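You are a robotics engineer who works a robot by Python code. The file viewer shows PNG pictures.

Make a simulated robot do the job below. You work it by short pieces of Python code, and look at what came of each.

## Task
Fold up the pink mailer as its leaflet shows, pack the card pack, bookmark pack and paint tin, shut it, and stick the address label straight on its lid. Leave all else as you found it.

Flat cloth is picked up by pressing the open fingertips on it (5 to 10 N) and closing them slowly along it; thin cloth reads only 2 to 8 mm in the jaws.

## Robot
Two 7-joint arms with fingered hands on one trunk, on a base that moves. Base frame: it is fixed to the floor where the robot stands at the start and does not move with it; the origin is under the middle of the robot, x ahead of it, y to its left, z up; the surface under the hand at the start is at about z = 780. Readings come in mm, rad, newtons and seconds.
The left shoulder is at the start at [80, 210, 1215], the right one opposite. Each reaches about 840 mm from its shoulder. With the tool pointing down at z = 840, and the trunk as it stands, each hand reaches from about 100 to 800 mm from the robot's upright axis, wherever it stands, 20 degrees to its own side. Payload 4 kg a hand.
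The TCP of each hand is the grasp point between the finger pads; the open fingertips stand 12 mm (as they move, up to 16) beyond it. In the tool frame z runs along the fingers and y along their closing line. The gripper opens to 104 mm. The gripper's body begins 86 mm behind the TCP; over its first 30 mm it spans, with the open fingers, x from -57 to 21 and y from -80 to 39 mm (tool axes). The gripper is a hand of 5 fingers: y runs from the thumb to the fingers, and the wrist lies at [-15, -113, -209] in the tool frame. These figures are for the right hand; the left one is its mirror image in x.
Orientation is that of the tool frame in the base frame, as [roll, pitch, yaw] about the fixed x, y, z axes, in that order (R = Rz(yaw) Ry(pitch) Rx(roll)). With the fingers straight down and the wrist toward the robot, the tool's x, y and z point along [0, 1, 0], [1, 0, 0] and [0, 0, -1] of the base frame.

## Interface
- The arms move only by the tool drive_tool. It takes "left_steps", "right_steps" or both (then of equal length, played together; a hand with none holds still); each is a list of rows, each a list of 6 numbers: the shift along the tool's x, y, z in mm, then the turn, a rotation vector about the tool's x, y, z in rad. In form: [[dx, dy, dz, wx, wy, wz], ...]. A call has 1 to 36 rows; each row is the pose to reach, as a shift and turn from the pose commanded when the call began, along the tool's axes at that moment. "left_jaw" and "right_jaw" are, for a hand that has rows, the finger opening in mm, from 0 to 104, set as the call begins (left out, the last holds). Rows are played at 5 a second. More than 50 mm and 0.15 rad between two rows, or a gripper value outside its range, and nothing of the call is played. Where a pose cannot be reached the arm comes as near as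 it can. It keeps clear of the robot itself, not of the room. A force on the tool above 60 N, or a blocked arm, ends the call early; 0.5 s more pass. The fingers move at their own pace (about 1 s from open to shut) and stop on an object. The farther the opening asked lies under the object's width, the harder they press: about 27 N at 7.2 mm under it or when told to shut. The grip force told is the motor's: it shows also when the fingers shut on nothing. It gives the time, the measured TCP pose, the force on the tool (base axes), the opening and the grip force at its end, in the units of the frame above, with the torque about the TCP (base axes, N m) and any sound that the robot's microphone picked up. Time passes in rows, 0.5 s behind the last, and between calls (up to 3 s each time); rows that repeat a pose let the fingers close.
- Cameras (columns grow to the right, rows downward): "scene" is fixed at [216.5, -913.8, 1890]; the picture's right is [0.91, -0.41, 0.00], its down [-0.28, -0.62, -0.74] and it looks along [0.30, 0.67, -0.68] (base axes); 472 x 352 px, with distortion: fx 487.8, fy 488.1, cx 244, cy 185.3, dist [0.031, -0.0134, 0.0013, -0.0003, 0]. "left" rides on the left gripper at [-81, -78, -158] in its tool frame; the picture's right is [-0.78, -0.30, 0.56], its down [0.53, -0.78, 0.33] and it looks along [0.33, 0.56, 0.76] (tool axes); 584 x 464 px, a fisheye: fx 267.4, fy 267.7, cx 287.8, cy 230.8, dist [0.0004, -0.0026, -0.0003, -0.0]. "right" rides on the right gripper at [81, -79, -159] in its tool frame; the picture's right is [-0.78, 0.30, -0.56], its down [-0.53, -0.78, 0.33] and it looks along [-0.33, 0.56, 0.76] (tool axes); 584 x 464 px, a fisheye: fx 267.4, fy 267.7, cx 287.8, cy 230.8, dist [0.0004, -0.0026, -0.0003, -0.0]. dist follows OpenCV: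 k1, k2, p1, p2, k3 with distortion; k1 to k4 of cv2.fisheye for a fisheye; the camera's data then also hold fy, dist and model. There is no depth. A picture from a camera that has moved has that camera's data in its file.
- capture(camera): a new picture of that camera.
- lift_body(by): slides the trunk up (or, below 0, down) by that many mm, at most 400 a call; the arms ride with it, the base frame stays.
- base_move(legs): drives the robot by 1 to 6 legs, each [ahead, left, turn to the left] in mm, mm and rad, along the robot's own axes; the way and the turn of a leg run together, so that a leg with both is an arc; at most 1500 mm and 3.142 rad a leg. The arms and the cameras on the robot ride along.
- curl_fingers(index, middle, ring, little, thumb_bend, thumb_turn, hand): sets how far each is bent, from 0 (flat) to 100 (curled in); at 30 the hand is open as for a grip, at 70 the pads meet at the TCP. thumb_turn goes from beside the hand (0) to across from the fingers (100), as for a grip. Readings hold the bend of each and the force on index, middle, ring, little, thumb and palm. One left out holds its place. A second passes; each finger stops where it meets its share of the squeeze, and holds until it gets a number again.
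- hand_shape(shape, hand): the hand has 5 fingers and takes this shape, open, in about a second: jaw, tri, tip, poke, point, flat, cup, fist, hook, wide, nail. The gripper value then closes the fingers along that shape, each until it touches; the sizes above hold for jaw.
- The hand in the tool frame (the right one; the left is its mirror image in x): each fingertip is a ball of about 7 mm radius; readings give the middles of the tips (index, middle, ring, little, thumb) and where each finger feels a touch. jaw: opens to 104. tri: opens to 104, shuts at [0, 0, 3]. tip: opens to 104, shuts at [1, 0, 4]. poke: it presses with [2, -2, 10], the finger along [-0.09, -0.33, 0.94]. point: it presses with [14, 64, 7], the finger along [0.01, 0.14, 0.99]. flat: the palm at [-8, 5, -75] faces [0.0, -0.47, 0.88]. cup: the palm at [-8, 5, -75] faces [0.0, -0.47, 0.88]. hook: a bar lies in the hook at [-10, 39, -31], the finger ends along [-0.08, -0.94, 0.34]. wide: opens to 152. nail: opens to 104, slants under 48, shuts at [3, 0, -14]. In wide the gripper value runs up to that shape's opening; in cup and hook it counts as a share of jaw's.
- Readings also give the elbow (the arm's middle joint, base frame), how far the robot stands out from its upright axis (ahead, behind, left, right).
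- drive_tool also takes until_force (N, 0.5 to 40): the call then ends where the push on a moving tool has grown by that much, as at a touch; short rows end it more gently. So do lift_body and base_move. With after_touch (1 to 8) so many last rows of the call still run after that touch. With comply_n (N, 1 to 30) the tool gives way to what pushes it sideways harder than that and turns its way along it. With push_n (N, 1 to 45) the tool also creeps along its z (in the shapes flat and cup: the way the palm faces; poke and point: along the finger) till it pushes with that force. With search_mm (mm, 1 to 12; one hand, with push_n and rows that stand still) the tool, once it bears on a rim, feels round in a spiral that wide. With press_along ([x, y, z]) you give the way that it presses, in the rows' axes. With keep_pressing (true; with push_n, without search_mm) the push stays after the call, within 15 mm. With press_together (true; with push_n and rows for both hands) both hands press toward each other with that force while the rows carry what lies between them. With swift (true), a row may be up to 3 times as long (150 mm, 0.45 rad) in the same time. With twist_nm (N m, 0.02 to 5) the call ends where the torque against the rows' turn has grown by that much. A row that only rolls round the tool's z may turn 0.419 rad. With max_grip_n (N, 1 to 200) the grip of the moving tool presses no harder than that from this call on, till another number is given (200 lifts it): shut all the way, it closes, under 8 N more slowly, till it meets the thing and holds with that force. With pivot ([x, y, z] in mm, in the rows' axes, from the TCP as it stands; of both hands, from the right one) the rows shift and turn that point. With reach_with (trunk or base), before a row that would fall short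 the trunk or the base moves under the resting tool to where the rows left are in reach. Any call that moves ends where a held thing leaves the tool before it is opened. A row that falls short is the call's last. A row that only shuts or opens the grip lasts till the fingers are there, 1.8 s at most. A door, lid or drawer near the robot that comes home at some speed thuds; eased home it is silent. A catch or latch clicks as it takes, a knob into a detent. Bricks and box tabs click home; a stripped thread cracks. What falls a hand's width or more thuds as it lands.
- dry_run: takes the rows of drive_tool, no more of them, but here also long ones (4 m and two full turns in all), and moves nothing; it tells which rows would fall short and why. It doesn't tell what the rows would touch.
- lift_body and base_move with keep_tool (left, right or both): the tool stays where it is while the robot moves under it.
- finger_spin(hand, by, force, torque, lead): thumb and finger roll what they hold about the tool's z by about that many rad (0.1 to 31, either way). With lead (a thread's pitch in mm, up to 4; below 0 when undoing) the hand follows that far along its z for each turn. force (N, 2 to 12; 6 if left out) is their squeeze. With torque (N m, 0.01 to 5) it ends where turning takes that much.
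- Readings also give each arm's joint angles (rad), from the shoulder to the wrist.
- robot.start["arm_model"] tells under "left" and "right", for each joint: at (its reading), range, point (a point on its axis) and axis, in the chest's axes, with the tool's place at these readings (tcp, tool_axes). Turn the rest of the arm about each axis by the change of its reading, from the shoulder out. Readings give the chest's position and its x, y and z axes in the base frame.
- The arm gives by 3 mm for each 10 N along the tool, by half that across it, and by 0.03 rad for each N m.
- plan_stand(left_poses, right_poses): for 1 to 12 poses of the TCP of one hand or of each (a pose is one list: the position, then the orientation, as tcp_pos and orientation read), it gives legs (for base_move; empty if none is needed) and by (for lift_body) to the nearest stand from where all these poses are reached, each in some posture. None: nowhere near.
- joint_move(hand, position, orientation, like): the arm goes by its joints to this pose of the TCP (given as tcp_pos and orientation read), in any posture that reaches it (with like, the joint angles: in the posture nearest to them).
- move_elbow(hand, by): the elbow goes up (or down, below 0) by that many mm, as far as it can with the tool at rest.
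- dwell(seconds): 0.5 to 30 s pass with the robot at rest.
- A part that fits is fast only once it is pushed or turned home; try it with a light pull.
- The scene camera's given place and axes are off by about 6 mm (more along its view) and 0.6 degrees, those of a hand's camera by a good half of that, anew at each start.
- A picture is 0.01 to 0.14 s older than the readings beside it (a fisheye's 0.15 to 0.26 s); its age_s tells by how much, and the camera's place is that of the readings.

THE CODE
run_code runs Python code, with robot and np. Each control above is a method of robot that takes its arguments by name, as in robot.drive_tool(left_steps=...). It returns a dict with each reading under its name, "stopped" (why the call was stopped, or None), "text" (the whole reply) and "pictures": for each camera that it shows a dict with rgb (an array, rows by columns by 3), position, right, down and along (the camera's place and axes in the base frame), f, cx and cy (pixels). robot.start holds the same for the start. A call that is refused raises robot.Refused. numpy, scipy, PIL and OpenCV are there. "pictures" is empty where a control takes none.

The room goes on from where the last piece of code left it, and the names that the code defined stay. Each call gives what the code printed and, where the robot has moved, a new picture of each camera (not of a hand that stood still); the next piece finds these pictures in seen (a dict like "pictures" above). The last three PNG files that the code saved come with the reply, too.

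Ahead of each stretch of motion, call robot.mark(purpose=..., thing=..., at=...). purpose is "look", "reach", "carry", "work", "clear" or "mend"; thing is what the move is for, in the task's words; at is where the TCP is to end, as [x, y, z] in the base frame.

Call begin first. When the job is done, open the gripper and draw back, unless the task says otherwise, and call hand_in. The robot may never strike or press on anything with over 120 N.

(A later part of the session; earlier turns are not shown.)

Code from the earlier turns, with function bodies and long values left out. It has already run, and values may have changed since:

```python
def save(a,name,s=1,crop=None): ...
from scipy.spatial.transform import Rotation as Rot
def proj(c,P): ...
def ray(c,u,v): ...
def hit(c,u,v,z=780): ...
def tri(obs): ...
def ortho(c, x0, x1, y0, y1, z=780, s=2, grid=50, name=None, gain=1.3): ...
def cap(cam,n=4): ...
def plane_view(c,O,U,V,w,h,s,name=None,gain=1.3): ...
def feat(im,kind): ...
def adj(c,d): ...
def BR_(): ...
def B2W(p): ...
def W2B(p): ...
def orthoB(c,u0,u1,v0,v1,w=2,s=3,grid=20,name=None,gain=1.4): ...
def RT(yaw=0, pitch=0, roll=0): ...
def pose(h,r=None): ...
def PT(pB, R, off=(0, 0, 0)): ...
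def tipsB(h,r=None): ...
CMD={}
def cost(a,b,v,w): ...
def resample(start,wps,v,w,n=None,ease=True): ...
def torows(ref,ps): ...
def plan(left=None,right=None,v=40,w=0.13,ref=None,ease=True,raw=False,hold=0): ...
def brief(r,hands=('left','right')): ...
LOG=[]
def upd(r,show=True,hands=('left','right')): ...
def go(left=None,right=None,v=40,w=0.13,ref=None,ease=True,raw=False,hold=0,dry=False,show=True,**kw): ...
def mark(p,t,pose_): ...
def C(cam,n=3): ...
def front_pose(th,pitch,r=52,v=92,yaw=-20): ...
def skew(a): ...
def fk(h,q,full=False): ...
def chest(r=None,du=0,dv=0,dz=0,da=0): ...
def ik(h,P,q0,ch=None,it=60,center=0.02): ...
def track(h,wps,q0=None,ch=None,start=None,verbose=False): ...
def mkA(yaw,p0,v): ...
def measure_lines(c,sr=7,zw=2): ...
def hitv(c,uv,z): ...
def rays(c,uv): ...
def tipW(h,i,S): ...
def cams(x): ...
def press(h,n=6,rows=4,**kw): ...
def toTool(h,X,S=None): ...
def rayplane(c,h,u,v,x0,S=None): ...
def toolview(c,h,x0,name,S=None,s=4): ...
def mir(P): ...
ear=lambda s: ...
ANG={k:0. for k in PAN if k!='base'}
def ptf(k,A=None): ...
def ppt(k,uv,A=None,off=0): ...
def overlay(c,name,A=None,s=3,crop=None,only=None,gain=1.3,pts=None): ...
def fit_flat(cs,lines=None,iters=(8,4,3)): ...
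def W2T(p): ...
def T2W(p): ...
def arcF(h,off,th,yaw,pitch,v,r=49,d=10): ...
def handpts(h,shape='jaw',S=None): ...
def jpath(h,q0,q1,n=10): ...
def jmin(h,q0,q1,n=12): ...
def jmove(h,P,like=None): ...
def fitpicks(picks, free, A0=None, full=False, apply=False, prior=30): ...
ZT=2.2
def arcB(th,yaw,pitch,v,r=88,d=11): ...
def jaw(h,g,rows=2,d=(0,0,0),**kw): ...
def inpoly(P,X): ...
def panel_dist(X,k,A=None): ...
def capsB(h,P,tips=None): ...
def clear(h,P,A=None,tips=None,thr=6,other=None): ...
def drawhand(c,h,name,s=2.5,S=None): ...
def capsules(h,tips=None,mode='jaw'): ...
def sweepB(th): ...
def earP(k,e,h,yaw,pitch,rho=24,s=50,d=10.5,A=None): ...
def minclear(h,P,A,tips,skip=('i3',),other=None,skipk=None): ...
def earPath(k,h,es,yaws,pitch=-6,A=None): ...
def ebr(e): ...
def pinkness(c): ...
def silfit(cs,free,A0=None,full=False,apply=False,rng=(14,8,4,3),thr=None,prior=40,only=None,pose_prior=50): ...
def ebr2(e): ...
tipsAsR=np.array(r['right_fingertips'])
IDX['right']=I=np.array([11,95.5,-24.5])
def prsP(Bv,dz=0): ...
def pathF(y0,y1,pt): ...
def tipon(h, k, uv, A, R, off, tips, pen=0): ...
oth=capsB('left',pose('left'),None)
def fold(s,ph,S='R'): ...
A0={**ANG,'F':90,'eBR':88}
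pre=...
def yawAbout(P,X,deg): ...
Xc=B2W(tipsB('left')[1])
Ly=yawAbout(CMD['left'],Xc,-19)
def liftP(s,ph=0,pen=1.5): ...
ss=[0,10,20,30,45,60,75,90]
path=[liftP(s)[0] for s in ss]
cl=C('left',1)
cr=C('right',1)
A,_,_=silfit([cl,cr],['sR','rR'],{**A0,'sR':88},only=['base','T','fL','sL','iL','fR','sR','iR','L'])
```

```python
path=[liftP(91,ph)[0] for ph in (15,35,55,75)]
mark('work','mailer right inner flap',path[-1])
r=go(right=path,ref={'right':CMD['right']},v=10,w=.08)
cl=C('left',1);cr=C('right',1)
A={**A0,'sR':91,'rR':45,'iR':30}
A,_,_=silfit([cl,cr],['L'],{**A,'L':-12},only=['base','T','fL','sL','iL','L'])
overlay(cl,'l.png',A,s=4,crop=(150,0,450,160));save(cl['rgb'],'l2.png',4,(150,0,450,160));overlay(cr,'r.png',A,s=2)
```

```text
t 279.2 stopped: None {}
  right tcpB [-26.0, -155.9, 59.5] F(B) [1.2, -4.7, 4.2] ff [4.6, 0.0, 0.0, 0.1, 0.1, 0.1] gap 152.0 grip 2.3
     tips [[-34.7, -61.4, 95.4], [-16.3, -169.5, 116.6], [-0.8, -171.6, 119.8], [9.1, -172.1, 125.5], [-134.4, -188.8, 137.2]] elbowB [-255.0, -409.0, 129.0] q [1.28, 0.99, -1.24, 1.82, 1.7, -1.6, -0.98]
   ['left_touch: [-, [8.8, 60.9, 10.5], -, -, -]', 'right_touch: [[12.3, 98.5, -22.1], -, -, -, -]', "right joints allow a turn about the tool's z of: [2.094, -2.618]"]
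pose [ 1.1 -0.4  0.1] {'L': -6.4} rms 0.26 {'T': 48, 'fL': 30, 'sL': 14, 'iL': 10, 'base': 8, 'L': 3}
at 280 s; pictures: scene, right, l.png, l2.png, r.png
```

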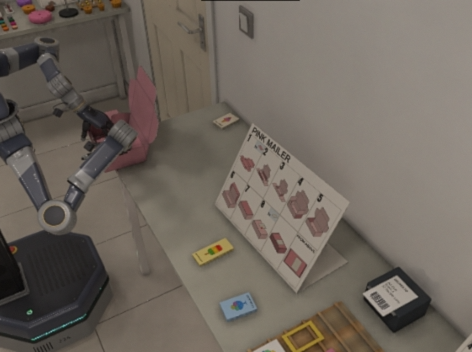

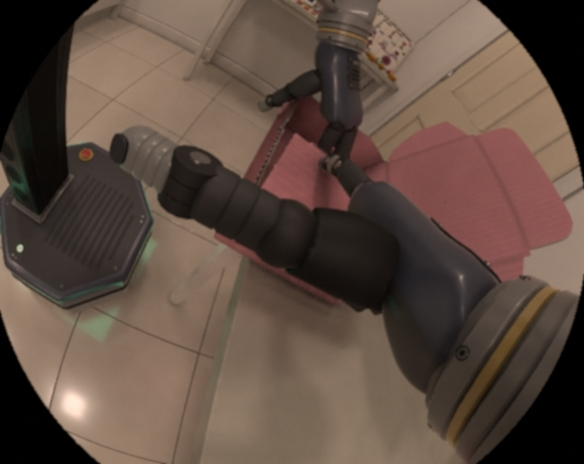

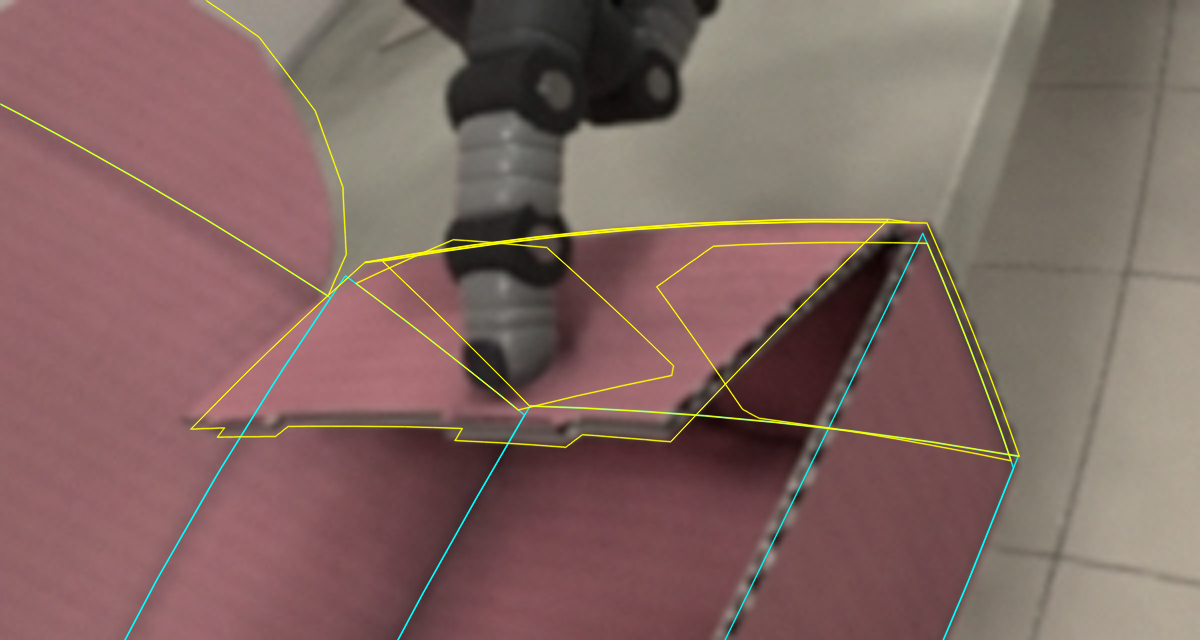

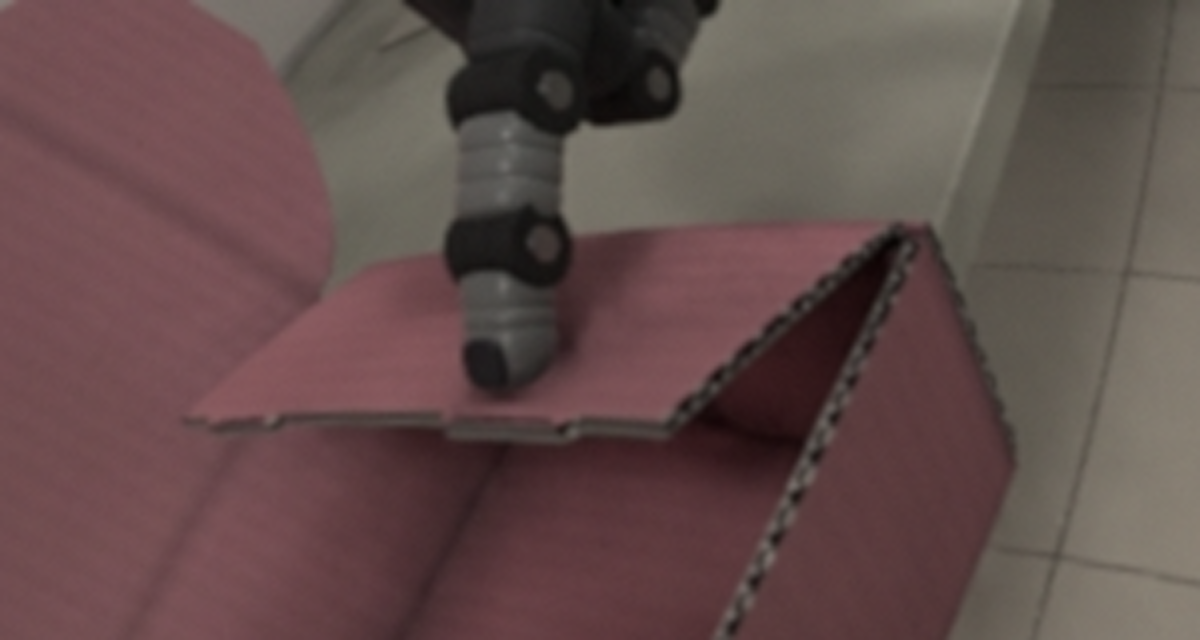

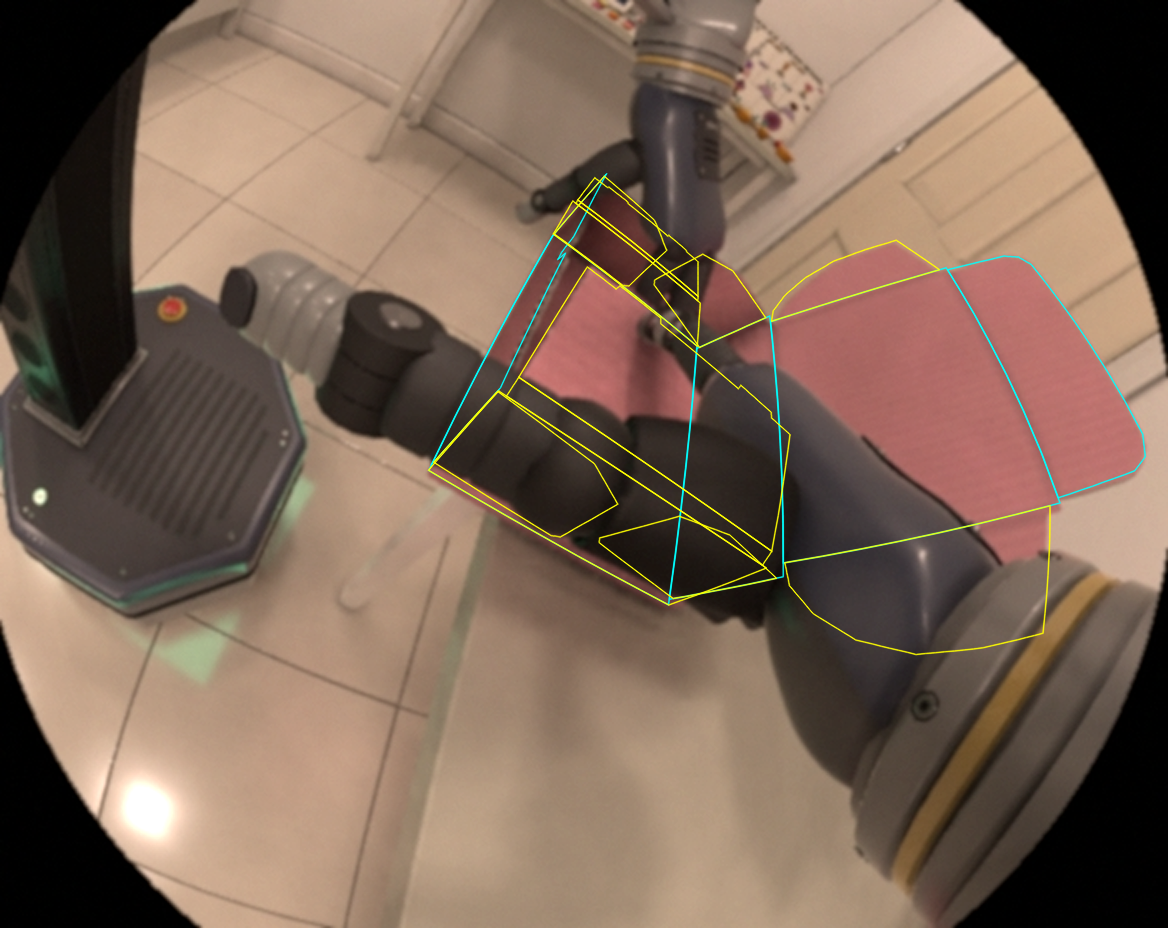

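```python
def liftP2(ph,pen=2.5):
    pt=20-np.interp(ph,[30,90,130],[0,22,44])
    return tipon('right','iR',(-28,-238),{**A0,'sR':91,'rR':min(ph*.62,88),'iR':ph-min(ph*.62,88)},RT(88,pt),I,tipsAsR,pen)
for ph in (90,105,120):
    P=liftP2(ph)[0];print(ph,W2B(P[0]+P[1]@I).round(),clear('right',P,{**A0,'sR':91,'rR':ph*.62,'iR':ph*.38},tipsAsR,thr=9,other=capsB('left',pose('left'))))
path=[liftP2(ph)[0] for ph in (90,105,120)]
r=go(right=path,ref={'right':CMD['right']},v=9,w=.08)
cl=C('left',1);cr=C('right',1)
A={**A0,'sR':91,'rR':75,'iR':40}
overlay(cl,'l.png',A,s=4,crop=(150,0,450,160));save(cl['rgb'],'l2.png',4,(150,0,450,160))
```

```text
90 [-28. -62.  80.] {'iR:i3': -3}
105 [-28. -61.  67.] {'iR:i3': -2}
120 [-28. -64.  54.] {'iR:i2': 8, 'iR:i3': -2}
t 281.5 stopped: None {}
  right tcpB [-22.7, -162.3, 70.2] F(B) [-1.7, -16.2, 22.7] ff [23.2, 0.1, 0.0, 0.0, 0.0, 0.0] gap 154.1 grip 11.8
     tips [[-32.1, -53.9, 80.5], [-12.3, -156.5, 128.5], [3.2, -157.4, 132.0], [13.2, -155.9, 137.5], [-130.0, -169.1, 155.7]] elbowB [-203.0, -421.0, 186.0] q [1.11, 1.2, -1.28, 1.87, 1.58, -1.66, -0.76]
   ['left_touch: [-, [7.6, 61.7, 10.9], -, -, -]', 'right_touch: [[12.2, 103.7, -33.8], -, -, -, -]', "right joints allow a turn about the tool's z of: [2.967, -2.793]"]
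at 283 s; pictures: scene, right, left, l.png, l2.png
```

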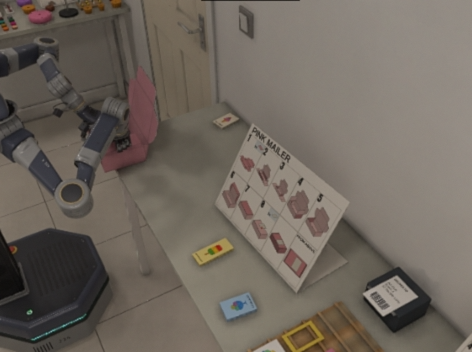

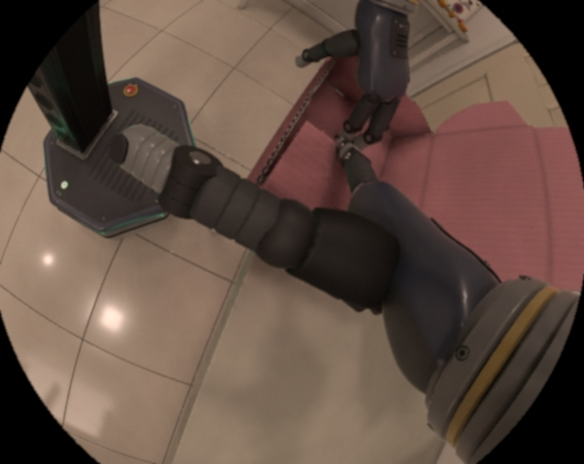

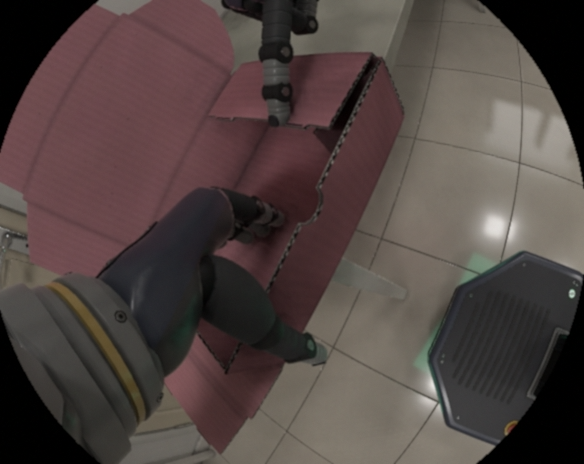

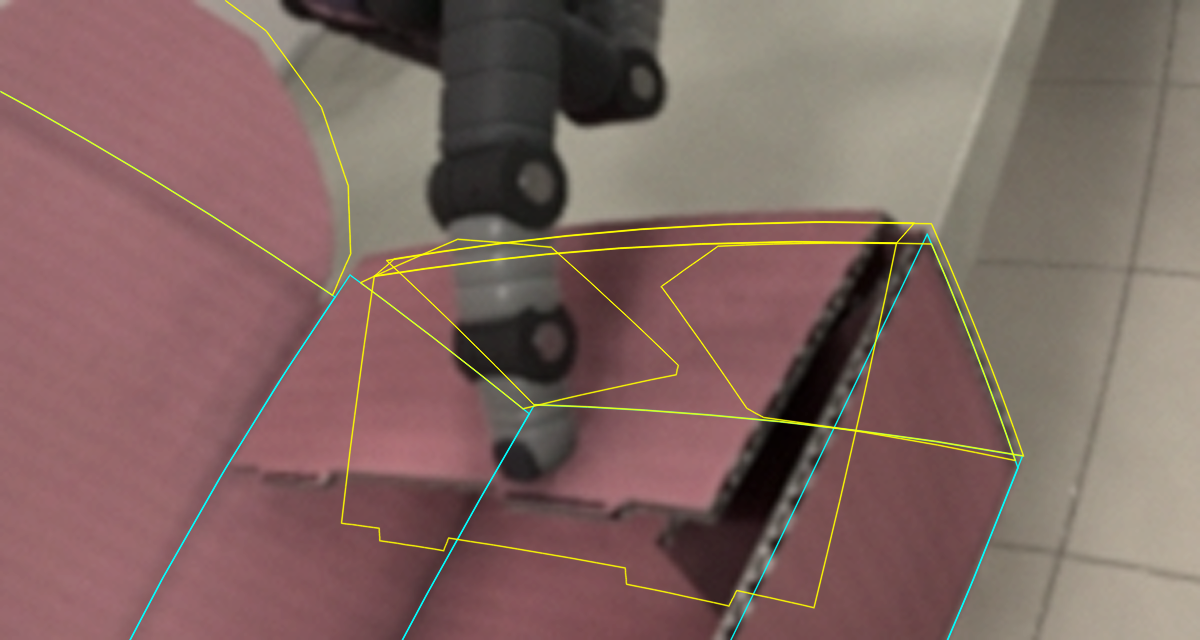

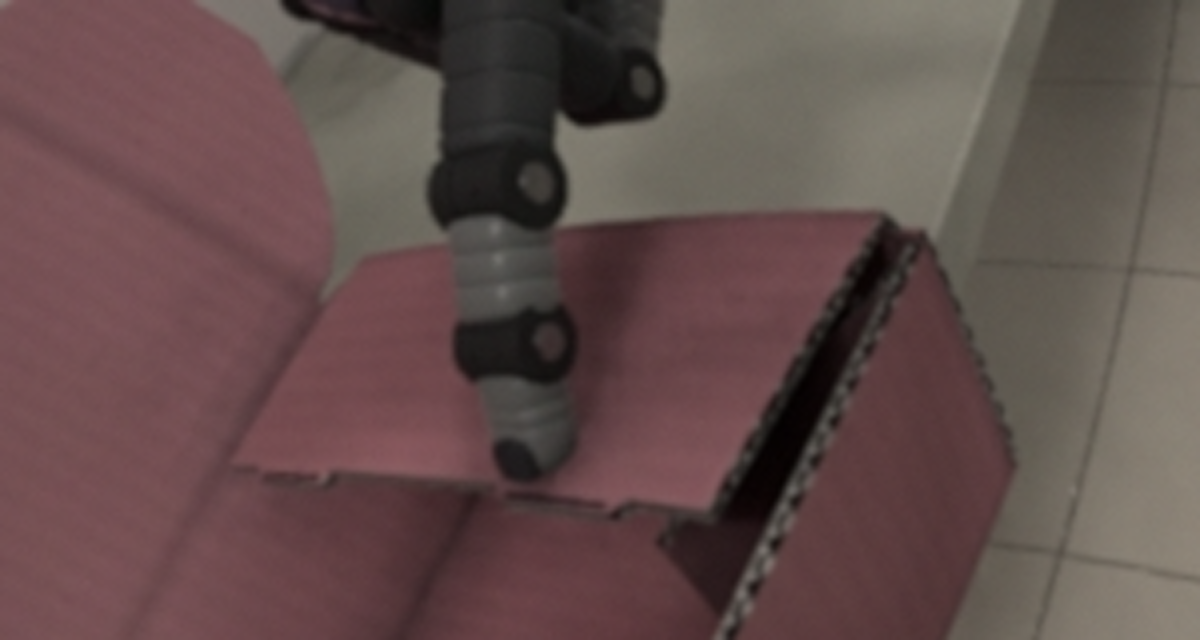

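```python
clj=cl;crj=cr
Pb=[PT([-30,-60,84],RT(88,-8),I),PT([-30,-76,116],RT(88,2),I)]
mark('mend','mailer right inner flap',Pb[-1])
r=go(right=Pb,ref={'right':CMD['right']},v=20,w=.1)
cl=C('left',2);cr=C('right',1)
overlay(clj,'l0.png',{**A0,'sR':91,'rR':30,'iR':60,'eFR':140},s=4,crop=(150,0,450,200))
overlay(cl,'l.png',{**A0,'sR':90,'rR':20,'iR':25},s=4,crop=(150,0,450,160));save(cl['rgb'],'l2.png',4,(150,0,450,160))
```

```text
t 284.8 stopped: None {}
  right tcpB [-24.3, -169.5, 88.1] F(B) [-0.1, 0.1, 0.3] ff [0.0, 0.2, 0.1, 0.0, 0.0, 0.0] gap 152.4 grip 0.3
     tips [[-32.6, -73.1, 117.1], [-14.7, -179.4, 146.0], [0.7, -181.5, 149.3], [10.6, -181.6, 155.1], [-133.0, -196.9, 167.5]] elbowB [-243.0, -422.0, 155.0] q [1.26, 1.09, -1.18, 1.83, 1.74, -1.66, -0.92]
   ['left_touch: [-, [8.3, 61.3, 10.7], -, -, [2.4, -36.9, -48.2]]', "right joints allow a turn about the tool's z of: [3.316, -2.443]"]
at 286 s; pictures: scene, right, l0.png, l.png, l2.png
```

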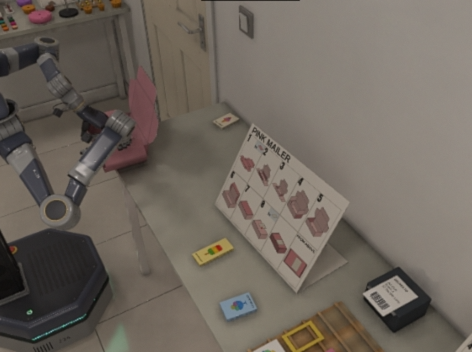

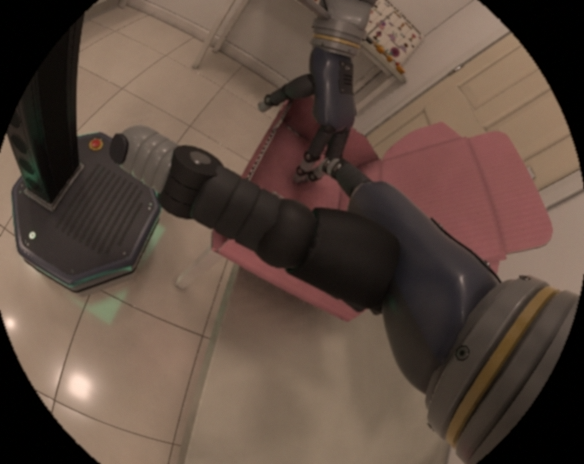

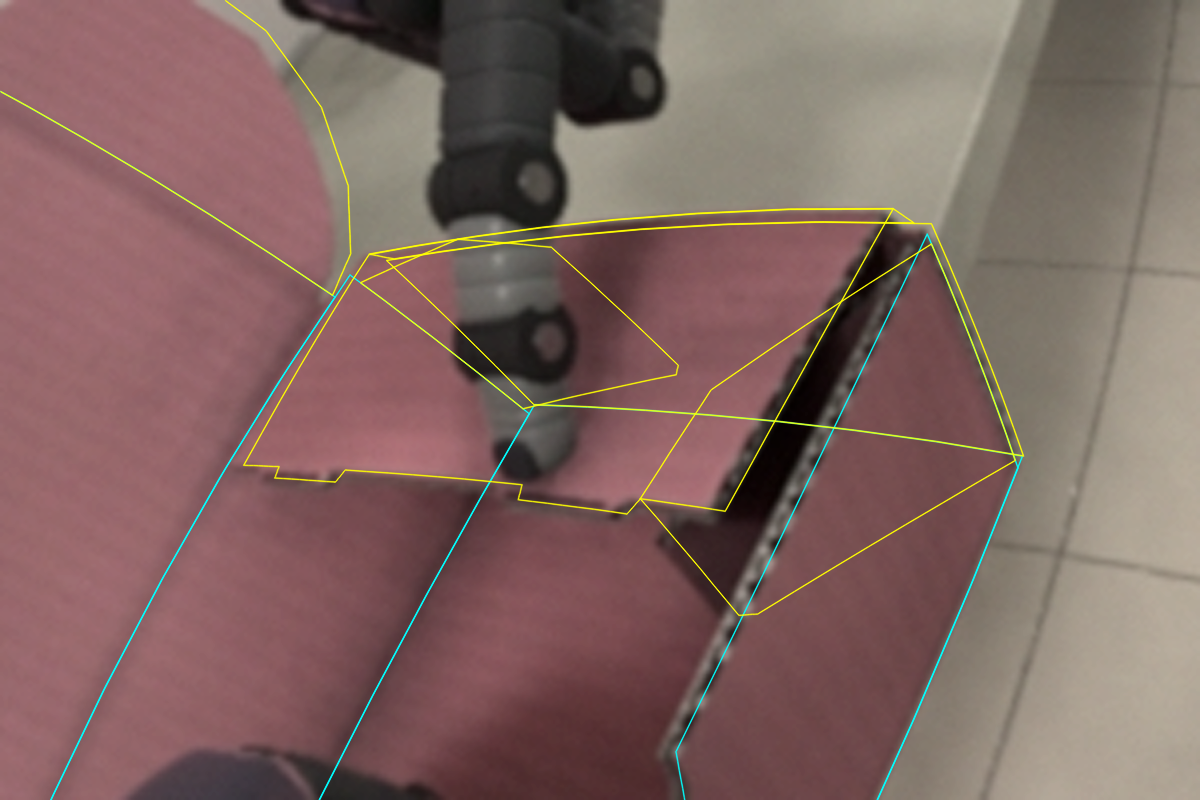

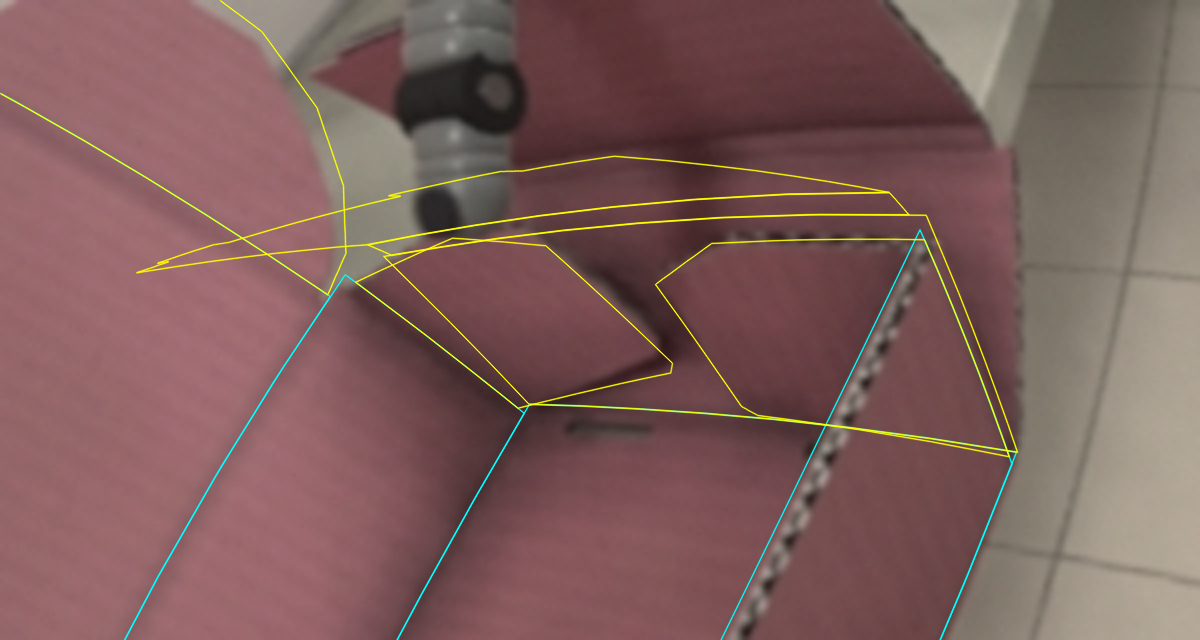

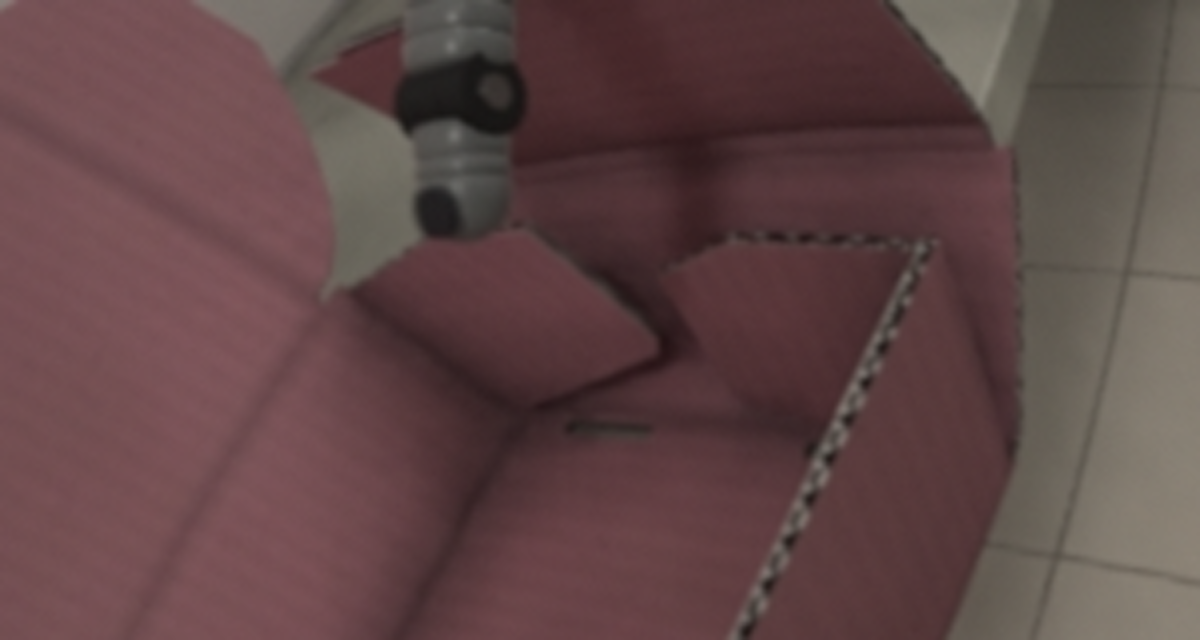

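```python
print(ZT)
save(clj['rgb'],'j.png',9,(280,40,415,165))
save(clj['rgb'],'j2.png',9,(190,40,300,140))
for l in LOG[-4:]:
    print(l['clock'],[x for x in l['text'].split('\n') if 'sound' in x or 'hear' in x or 'click' in x], l['left_contact_force'], l['left_finger forces'])
```

```text
2.2
276.8 [] [2.0, -0.3, 24.2] [0.0, 23.9, 0.0, 0.0, 1.1, 0.0]
279.2 [] [2.4, -1.5, 23.5] [0.0, 23.3, 0.0, 0.0, 0.0, 0.0]
281.5 [] [2.8, 0.4, 22.5] [0.0, 22.8, 0.0, 0.0, 0.0, 0.1]
284.8 [] [1.2, 1.1, 23.3] [0.1, 23.4, 0.2, 0.0, 0.4, 0.0]
at 286 s; pictures: j.png, j2.png
```

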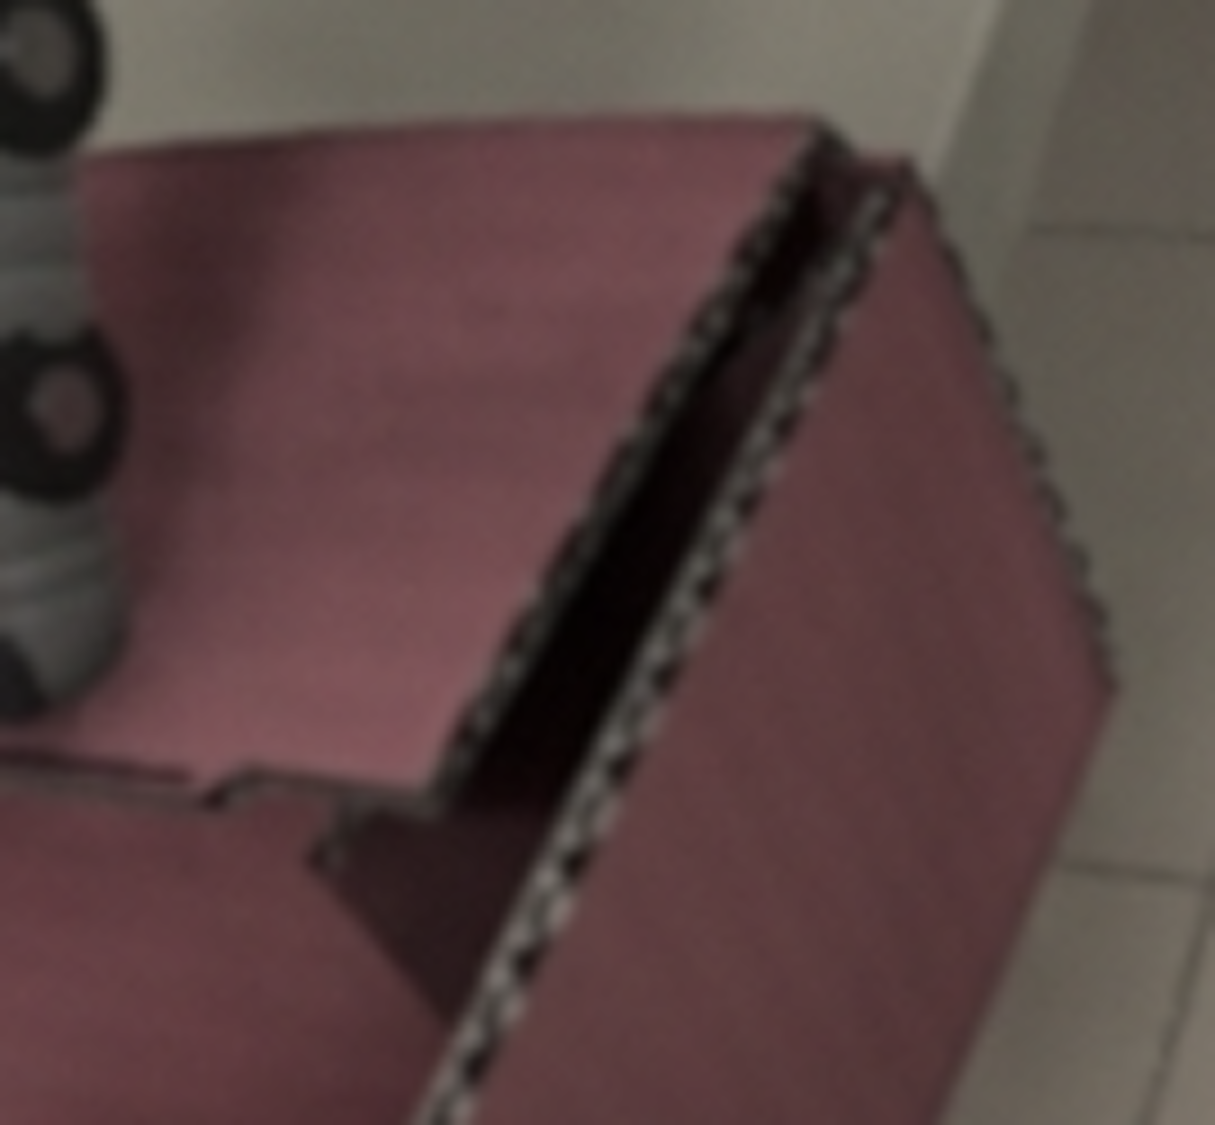

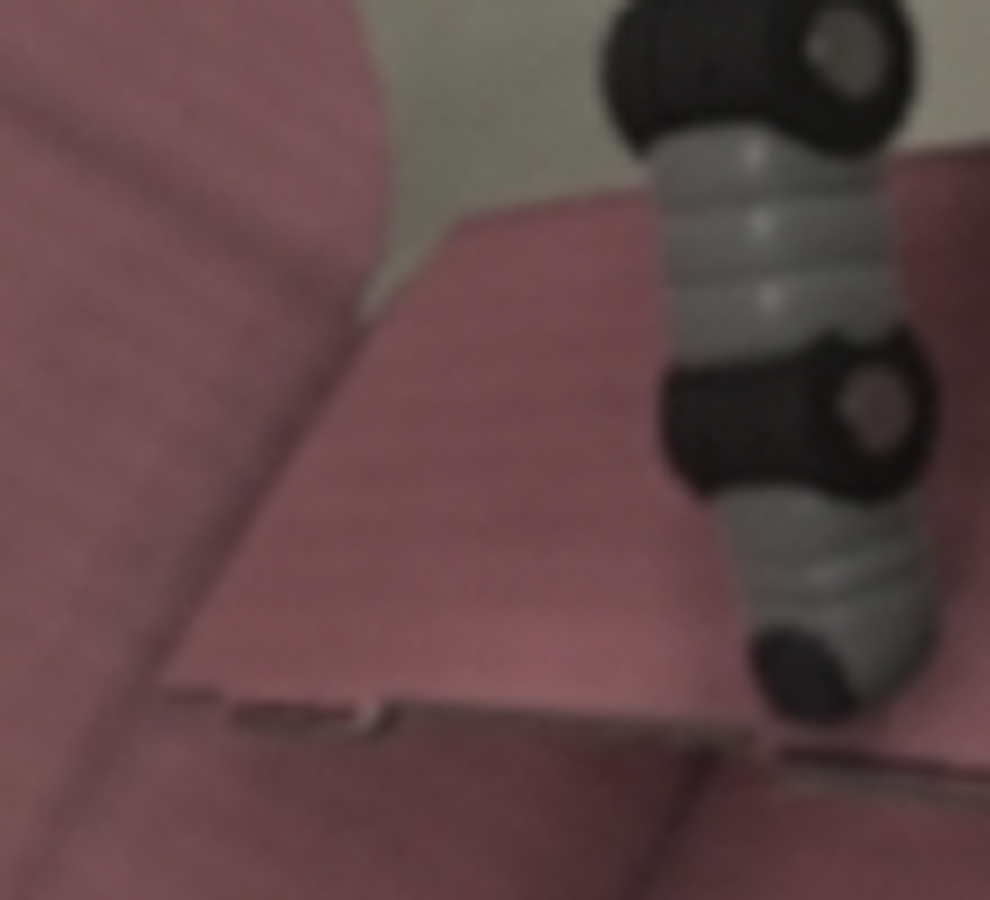

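```python
def onplane(c,px,axis,val,s=1,o=(0,0)):
    p=(np.array(px)+.5)/s-.5+o;d=ray(c,*p);a=W2B(np.array(c['position']));b=W2B(np.array(c['position'])+d)-a
    return a+b*(val-a[axis])/b[axis]
print('cam',W2B(np.array(clj['position'])).round())
for n,px,o,u in [('tipF',(425,785),(280,40),-68),('rootF',(820,122),(280,40),-71.3),('walltopF',(908,163),(280,40),-74.6),('wallbotF',(1115,690),(280,40),-74.6),('Ftop',(640,680),(280,40),-75.9),('tipB',(160,685),(190,40),68),('rootB',(458,218),(190,40),71.3)]:
    print(n,onplane(clj,px,0,u+1.1,9,o).round(1))
for z in (48,52,56,60): print('eartip',z,onplane(clj,(315,860),2,z,9,(280,40)).round(1))
pk=[(clj,'iR',(-68,-257),(425,790),9,(280,40)),(clj,'iR',(68,-257),(160,690),9,(190,40))]
```

```text
cam [-159.   19.  187.]
tipF [-66.9 -43.9  77.5]
rootF [ -70.2 -109.2   76.5]
walltopF [ -73.5 -113.    69. ]
wallbotF [ -73.5 -113.2    1.4]
Ftop [-74.8 -57.4  72.6]
tipB [ 69.1 -43.8  77.8]
rootB [  72.4 -109.6   76.8]
eartip 48 [-35.4 -52.3  48. ]
eartip 52 [-39.  -50.3  52. ]
eartip 56 [-42.5 -48.2  56. ]
eartip 60 [-46.1 -46.1  60. ]
at 286 s; pictures: none, as the robot has not moved
```

```python
cl=C('left',3);cr=C('right',1)
A={**A0,'sR':60,'rR':25,'iR':25,'B':76,'L':-4,'eBR':88}
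A,_,_=silfit([cl,cr],['B','L'],A,only=['base','T','fL','sL','iL','L','fR'])
pk=[(cl,'sR',(-74.6,-183.5),(1010,152),4,(150,0)),(cl,'iR',(-71.3,-191.5),(985,125),4,(150,0)),(cl,'iR',(68,-257),(310,76),4,(150,0)),
    (cl,'eBR',(77,-182),(660,350),4,(150,0)),(cl,'eBR',(124,-182.5),(525,228),4,(150,0)),(cl,'base',(54.5,-109.7),(567,429),4,(150,0)),(cl,'base',(23.5,-109.7),(650,430),4,(150,0)),(cl,'base',(74.4,-112.5),(527,408),4,(150,0)),(cl,'B',(142.7,-108),(328,298),4,(150,0)),(cl,'F',(-141.4,-112.5),(925,243),4,(150,0)),(cl,'eFR',(-136.5,-160),(730,238),4,(150,0))]
A2,_,_=fitpicks(pk,['sR','rR','iR','B','eBR','F','eFR'],A)
overlay(cl,'l.png',A2,s=4,crop=(150,0,450,160))
```

```text
pose [-0.3  2.9 -0.4] {'B': 73.8, 'L': -3.3} rms 0.33 {'T': 52, 'fL': 36, 'sL': 13, 'iL': 4, 'L': 4, 'fR': 5}
pose [ 2.4  1.8 -1. ] {'sR': np.float64(48.2), 'rR': np.float64(40.6), 'iR': np.float64(24.3), 'B': np.float64(72.0), 'eBR': np.float64(84.6), 'F': np.float64(87.7), 'eFR': np.float64(83.9)} res [[0.7, 0.7], [0.4, -0.3], [-0.7, -0.2], [1.3, 0.1], [-0.9, -0.1], [-0.1, -0.8], [0.3, 0.7], [-1.1, 1.8], [0.1, -1.2], [0.1, -0.2], [-2.7, -1.0]]
at 289 s; pictures: l.png
```

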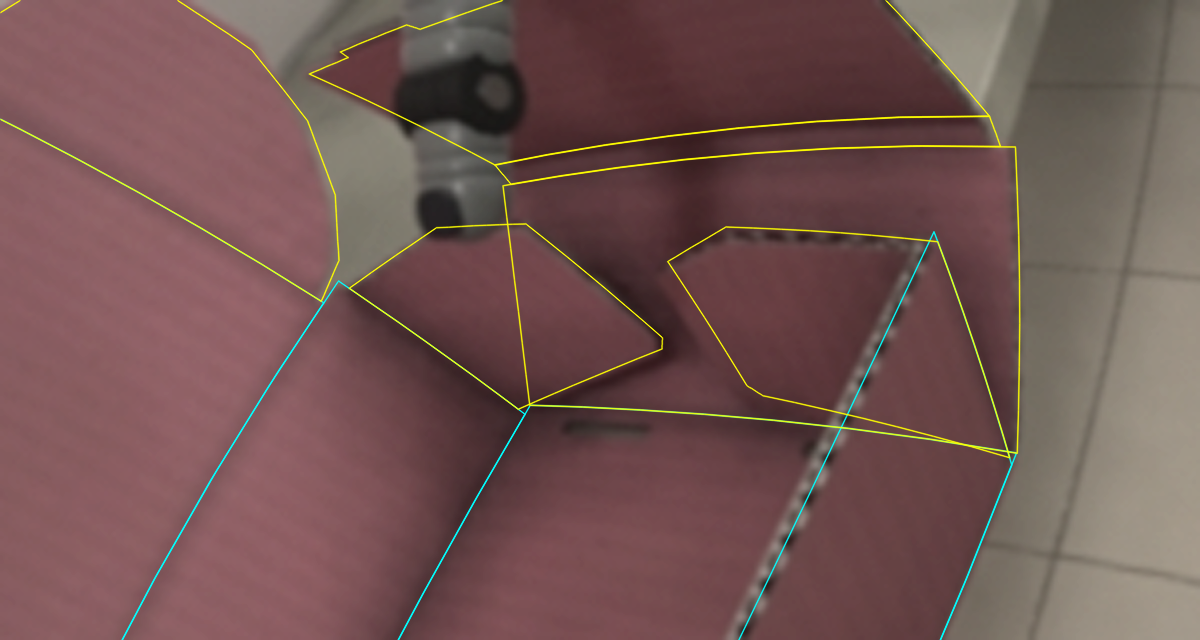

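```python
ANG.update(sR=48,rR=41,iR=24,B=73,L=-3,eBR=85,eFR=87,F=89)
oth=capsB('left',pose('left'),None)
P1=[PT([-25,-100,155],RT(88,10),I),PT([30,-185,168],RT(92,18),I),PT([150,-195,160],RT(98,22),I),PT([152,-135,152],RT(98,22),I)]
P2=[PT([110,-128,156],RT(97,22),I),PT([81,-125,157],RT(96,22),I)]
P3=[PT([118,-135,160],RT(96,22),I),PT([128,-195,172],RT(96,22),I),PT([0,-215,185],RT(90,22),I)]
for P in resample(pose('right'),P1,20,.15): print(W2B(P[0]+P[1]@I).round(),clear('right',P,ANG,tipsAsR,thr=12))
for P,B in zip(P2,(80,90)): print('push',clear('right',P,{**ANG,'B':B,'L':0},tipsAsR,thr=12))
for P in resample(P2[-1],P3,20,.15): print(W2B(P[0]+P[1]@I).round(),clear('right',P,{**ANG,'B':79,'L':-1},tipsAsR,thr=12))
go(right=P1+P2+P3,dry=True,v=45,w=.145)
G={}
for l in LOG:
    for h in('left','right'):
        if l.get(h+'_shape')=='jaw' and max(l[h+'_finger forces'])<1: G[round(l[h+'_finger_gap']/4)*4]=(h,l[h+'_bend'],l[h+'_fingertips'])
for k in sorted(G): print(k,G[k])
```

```text
[-30. -81. 127.] {'iR:m1': 9, 'iR:m2': 10}
[-26. -96. 149.] {}
[ -18. -111.  157.] {}
[  -7. -128.  159.] {}
[   3. -144.  162.] {}
[  14. -160.  164.] {}
[  25. -177.  167.] {}
[  39. -186.  167.] {}
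[  56. -187.  166.] {}
[  74. -189.  165.] {}
[  92. -190.  164.] {}
[ 109. -191.  163.] {}
[ 127. -193.  162.] {}
[ 145. -195.  160.] {}
[ 150. -182.  158.] {}
[ 151. -163.  156.] {}
[ 152. -144.  153.] {'fR:i2': 10, 'fR:i3': 12}
[ 152. -135.  152.] {'fR:i1': 11, 'fR:i2': 11}
push {'fR:i1': -4, 'fR:i2': -4, 'fR:i3': -3}
push {'fR:i1': -3, 'fR:i2': -4, 'fR:i3': -4}
[  91. -128.  158.] {'fR:i1': 8, 'fR:i2': 8, 'fR:i3': 9}
[ 110. -133.  159.] {'fR:i1': -3, 'fR:i2': -10, 'fR:i3': -8}
[ 120. -146.  162.] {'fR:i1': 12, 'fR:i2': -1, 'fR:i3': 1}
[ 123. -165.  166.] {'fR:i2': 10, 'fR:i3': 4}
[ 126. -185.  170.] {}
[ 120. -196.  173.] {}
[ 101. -199.  175.] {}
[  83. -202.  177.] {}
[  64. -205.  178.] {}
[  46. -208.  180.] {}
[  28. -211.  182.] {}
[   9. -214.  184.] {}
[  -0. -215.  185.] {}
16 rows: right hand would fall short: row 7 (row 7: joint 6 at its end (1 is at the shoulder); short by 10.0 mm and 0.017 rad; another posture of the arm reaches the last pose; with reach_with the robot looks for a place from which the rows are in reach)
right fingertips at the last pose, as now bent (base frame): [[382.0, 381.0, 967.0], [406.0, 274.0, 959.0], [421.0, 271.0, 962.0], [432.0, 269.0, 967.0], [289.0, 242.0, 972.0]]
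40 ('right', [56.0, 56.0, 56.0, 58.0, 53.0, 100.0], [[6.5, 24.8, 4.7], [-10.4, 25.8, 4.0], [-28.1, 25.7, 0.0], [-43.4, 25.1, -11.6], [0.9, -28.0, 3.2]])
56 ('right', [49.0, 48.0, 48.0, 49.0, 49.0, 100.0], [[5.9, 34.8, 3.5], [-11.0, 36.0, 4.0], [-27.5, 36.0, -0.2], [-42.4, 37.1, -11.6], [0.3, -34.8, 1.8]])
96 ('left', [31.0, 30.0, 30.0, 31.0, 33.0, 97.0], [[-6.1, 57.9, 3.3], [11.4, 58.5, 3.9], [26.7, 59.0, -0.4], [42.9, 56.7, -19.5], [-1.3, -59.8, 2.0]])
100 ('left', [32.0, 30.0, 30.0, 30.0, 32.0, 97.0], [[-6.8, 58.9, 3.7], [11.5, 59.1, 4.9], [28.1, 59.4, 0.8], [43.3, 57.3, -19.2], [0.1, -59.2, 2.2]])
104 ('right', [30.0, 30.0, 30.0, 30.0, 33.0, 97.0], [[5.9, 58.1, 3.1], [-12.0, 58.8, 4.3], [-28.3, 59.1, 0.5], [-43.4, 57.0, -18.3], [0.1, -59.1, 2.8]])
at 292 s; pictures: scene
```

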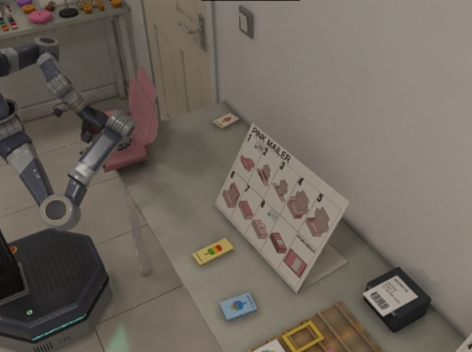

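```python
P1=[PT([-25,-100,155],RT(88,8),I),PT([30,-185,168],RT(88,12),I),PT([148,-195,160],RT(88,12),I),PT([150,-135,150],RT(90,12),I)]
P2=[PT([110,-125,152],RT(92,12),I),PT([79,-122,153],RT(93,12),I)]
P3=[PT([105,-128,154],RT(92,12),I),PT([130,-140,156],RT(90,12),I),PT([126,-195,170],RT(90,12),I),PT([20,-215,185],RT(90,16),I)]
print(min(minclear('right',P,ANG,tipsAsR,other=oth) for P in resample(P1[0],P1[1:],12,.15)))
d=go(right=P1+P2+P3,dry=True,v=45,w=.145)
if 'every row' in d['text']:
    mark('mend','mailer back wall',P2[-1])
    r=go(right=P1,v=30,w=.1)
    r=go(right=P2,ref={'right':CMD['right']},v=12,w=.1,hold=1)
    c0=C('left',1)
    r=go(right=P3,ref={'right':CMD['right']},v=20,w=.1)
    cl=C('left',2)
    for c,B in((c0,88),(cl,80)):
        A,_,_=silfit([c],['B','L'],{'B':B,'L':0},only=['base','T','fL','sL','iL','L','fR'])
        overlay(c,'l%d.png'%B,A,s=2)
```

```text
(2, 'fR:i1')
15 rows: every row is in reach
right fingertips at the last pose, as now bent (base frame): [[402.0, 381.0, 967.0], [426.0, 274.0, 970.0], [441.0, 271.0, 974.0], [452.0, 270.0, 978.0], [309.0, 244.0, 986.0]]
t 296.0 stopped: None {}
  right tcpB [161.6, -223.2, 105.6] F(B) [-0.7, -0.2, -0.8] ff [0.0, 0.0, 0.0, 0.0, 0.0, 0.0] gap 152.1 grip 0.1
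     tips [[150.7, -134.1, 149.6], [171.7, -242.5, 161.0], [187.2, -244.5, 163.9], [197.1, -245.3, 169.7], [54.2, -267.8, 178.7]] elbowB [-120.0, -375.0, 229.0] q [0.79, 1.36, -1.08, 0.75, 1.93, -1.73, -1.49]
   ['left_touch: [-, [9.1, 62.1, 11.8], -, -, [1.1, -31.9, -48.0]]', "right joints allow a turn about the tool's z of: [4.014, -0.524]"]
t 298.1 stopped: None {}
  right tcpB [94.0, -209.7, 109.4] F(B) [0.9, 0.1, -1.0] ff [0.5, 0.0, 0.1, 0.1, 0.1, 0.0] gap 152.0 grip 0.5
     tips [[77.7, -122.0, 154.3], [105.3, -228.5, 164.7], [121.0, -229.7, 167.6], [130.9, -230.0, 173.3], [-10.6, -259.8, 182.9]] elbowB [-164.0, -404.0, 199.0] q [0.98, 1.26, -1.09, 1.14, 1.94, -1.73, -1.34]
   ['left_touch: [-, [9.3, 60.7, 10.6], -, -, [2.0, -33.2, -49.0]]', 'right_touch: [[17.0, 96.8, -25.4], -, -, -, -]', "right joints allow a turn about the tool's z of: [4.363, -1.571]"]
t 301.2 stopped: None {}
  right tcpB [31.3, -302.1, 134.9] F(B) [-0.3, 0.5, -0.4] ff [0.0, 0.0, 0.0, 0.0, 0.1, 0.0] gap 152.0 grip 0.1
     tips [[19.0, -214.9, 185.2], [41.2, -325.2, 188.8], [56.7, -327.5, 191.7], [66.6, -328.6, 197.4], [-76.3, -351.5, 204.5]] elbowB [-239.0, -444.0, 208.0] q [1.26, 1.3, -1.1, 1.18, 2.09, -1.87, -1.41]
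   ['left_touch: [-, [8.7, 62.7, 11.3], -, -, [2.5, -34.9, -48.1]]', "right joints allow a turn about the tool's z of: [3.491, -0.873]"]
pose [ 0.9 -3.1 -0.1] {'B': 89.4, 'L': -4.0} rms 0.22 {'fL': 6, 'sL': 11, 'iL': 24, 'fR': 7}
pose [ 2.8 -2.1  0.7] {'B': 77.0, 'L': -0.1} rms 0.2 {'base': 1, 'T': 1, 'fL': 4, 'sL': 11, 'iL': 16, 'fR': 6}
at 302 s; pictures: scene, right, l88.png, l80.png
```

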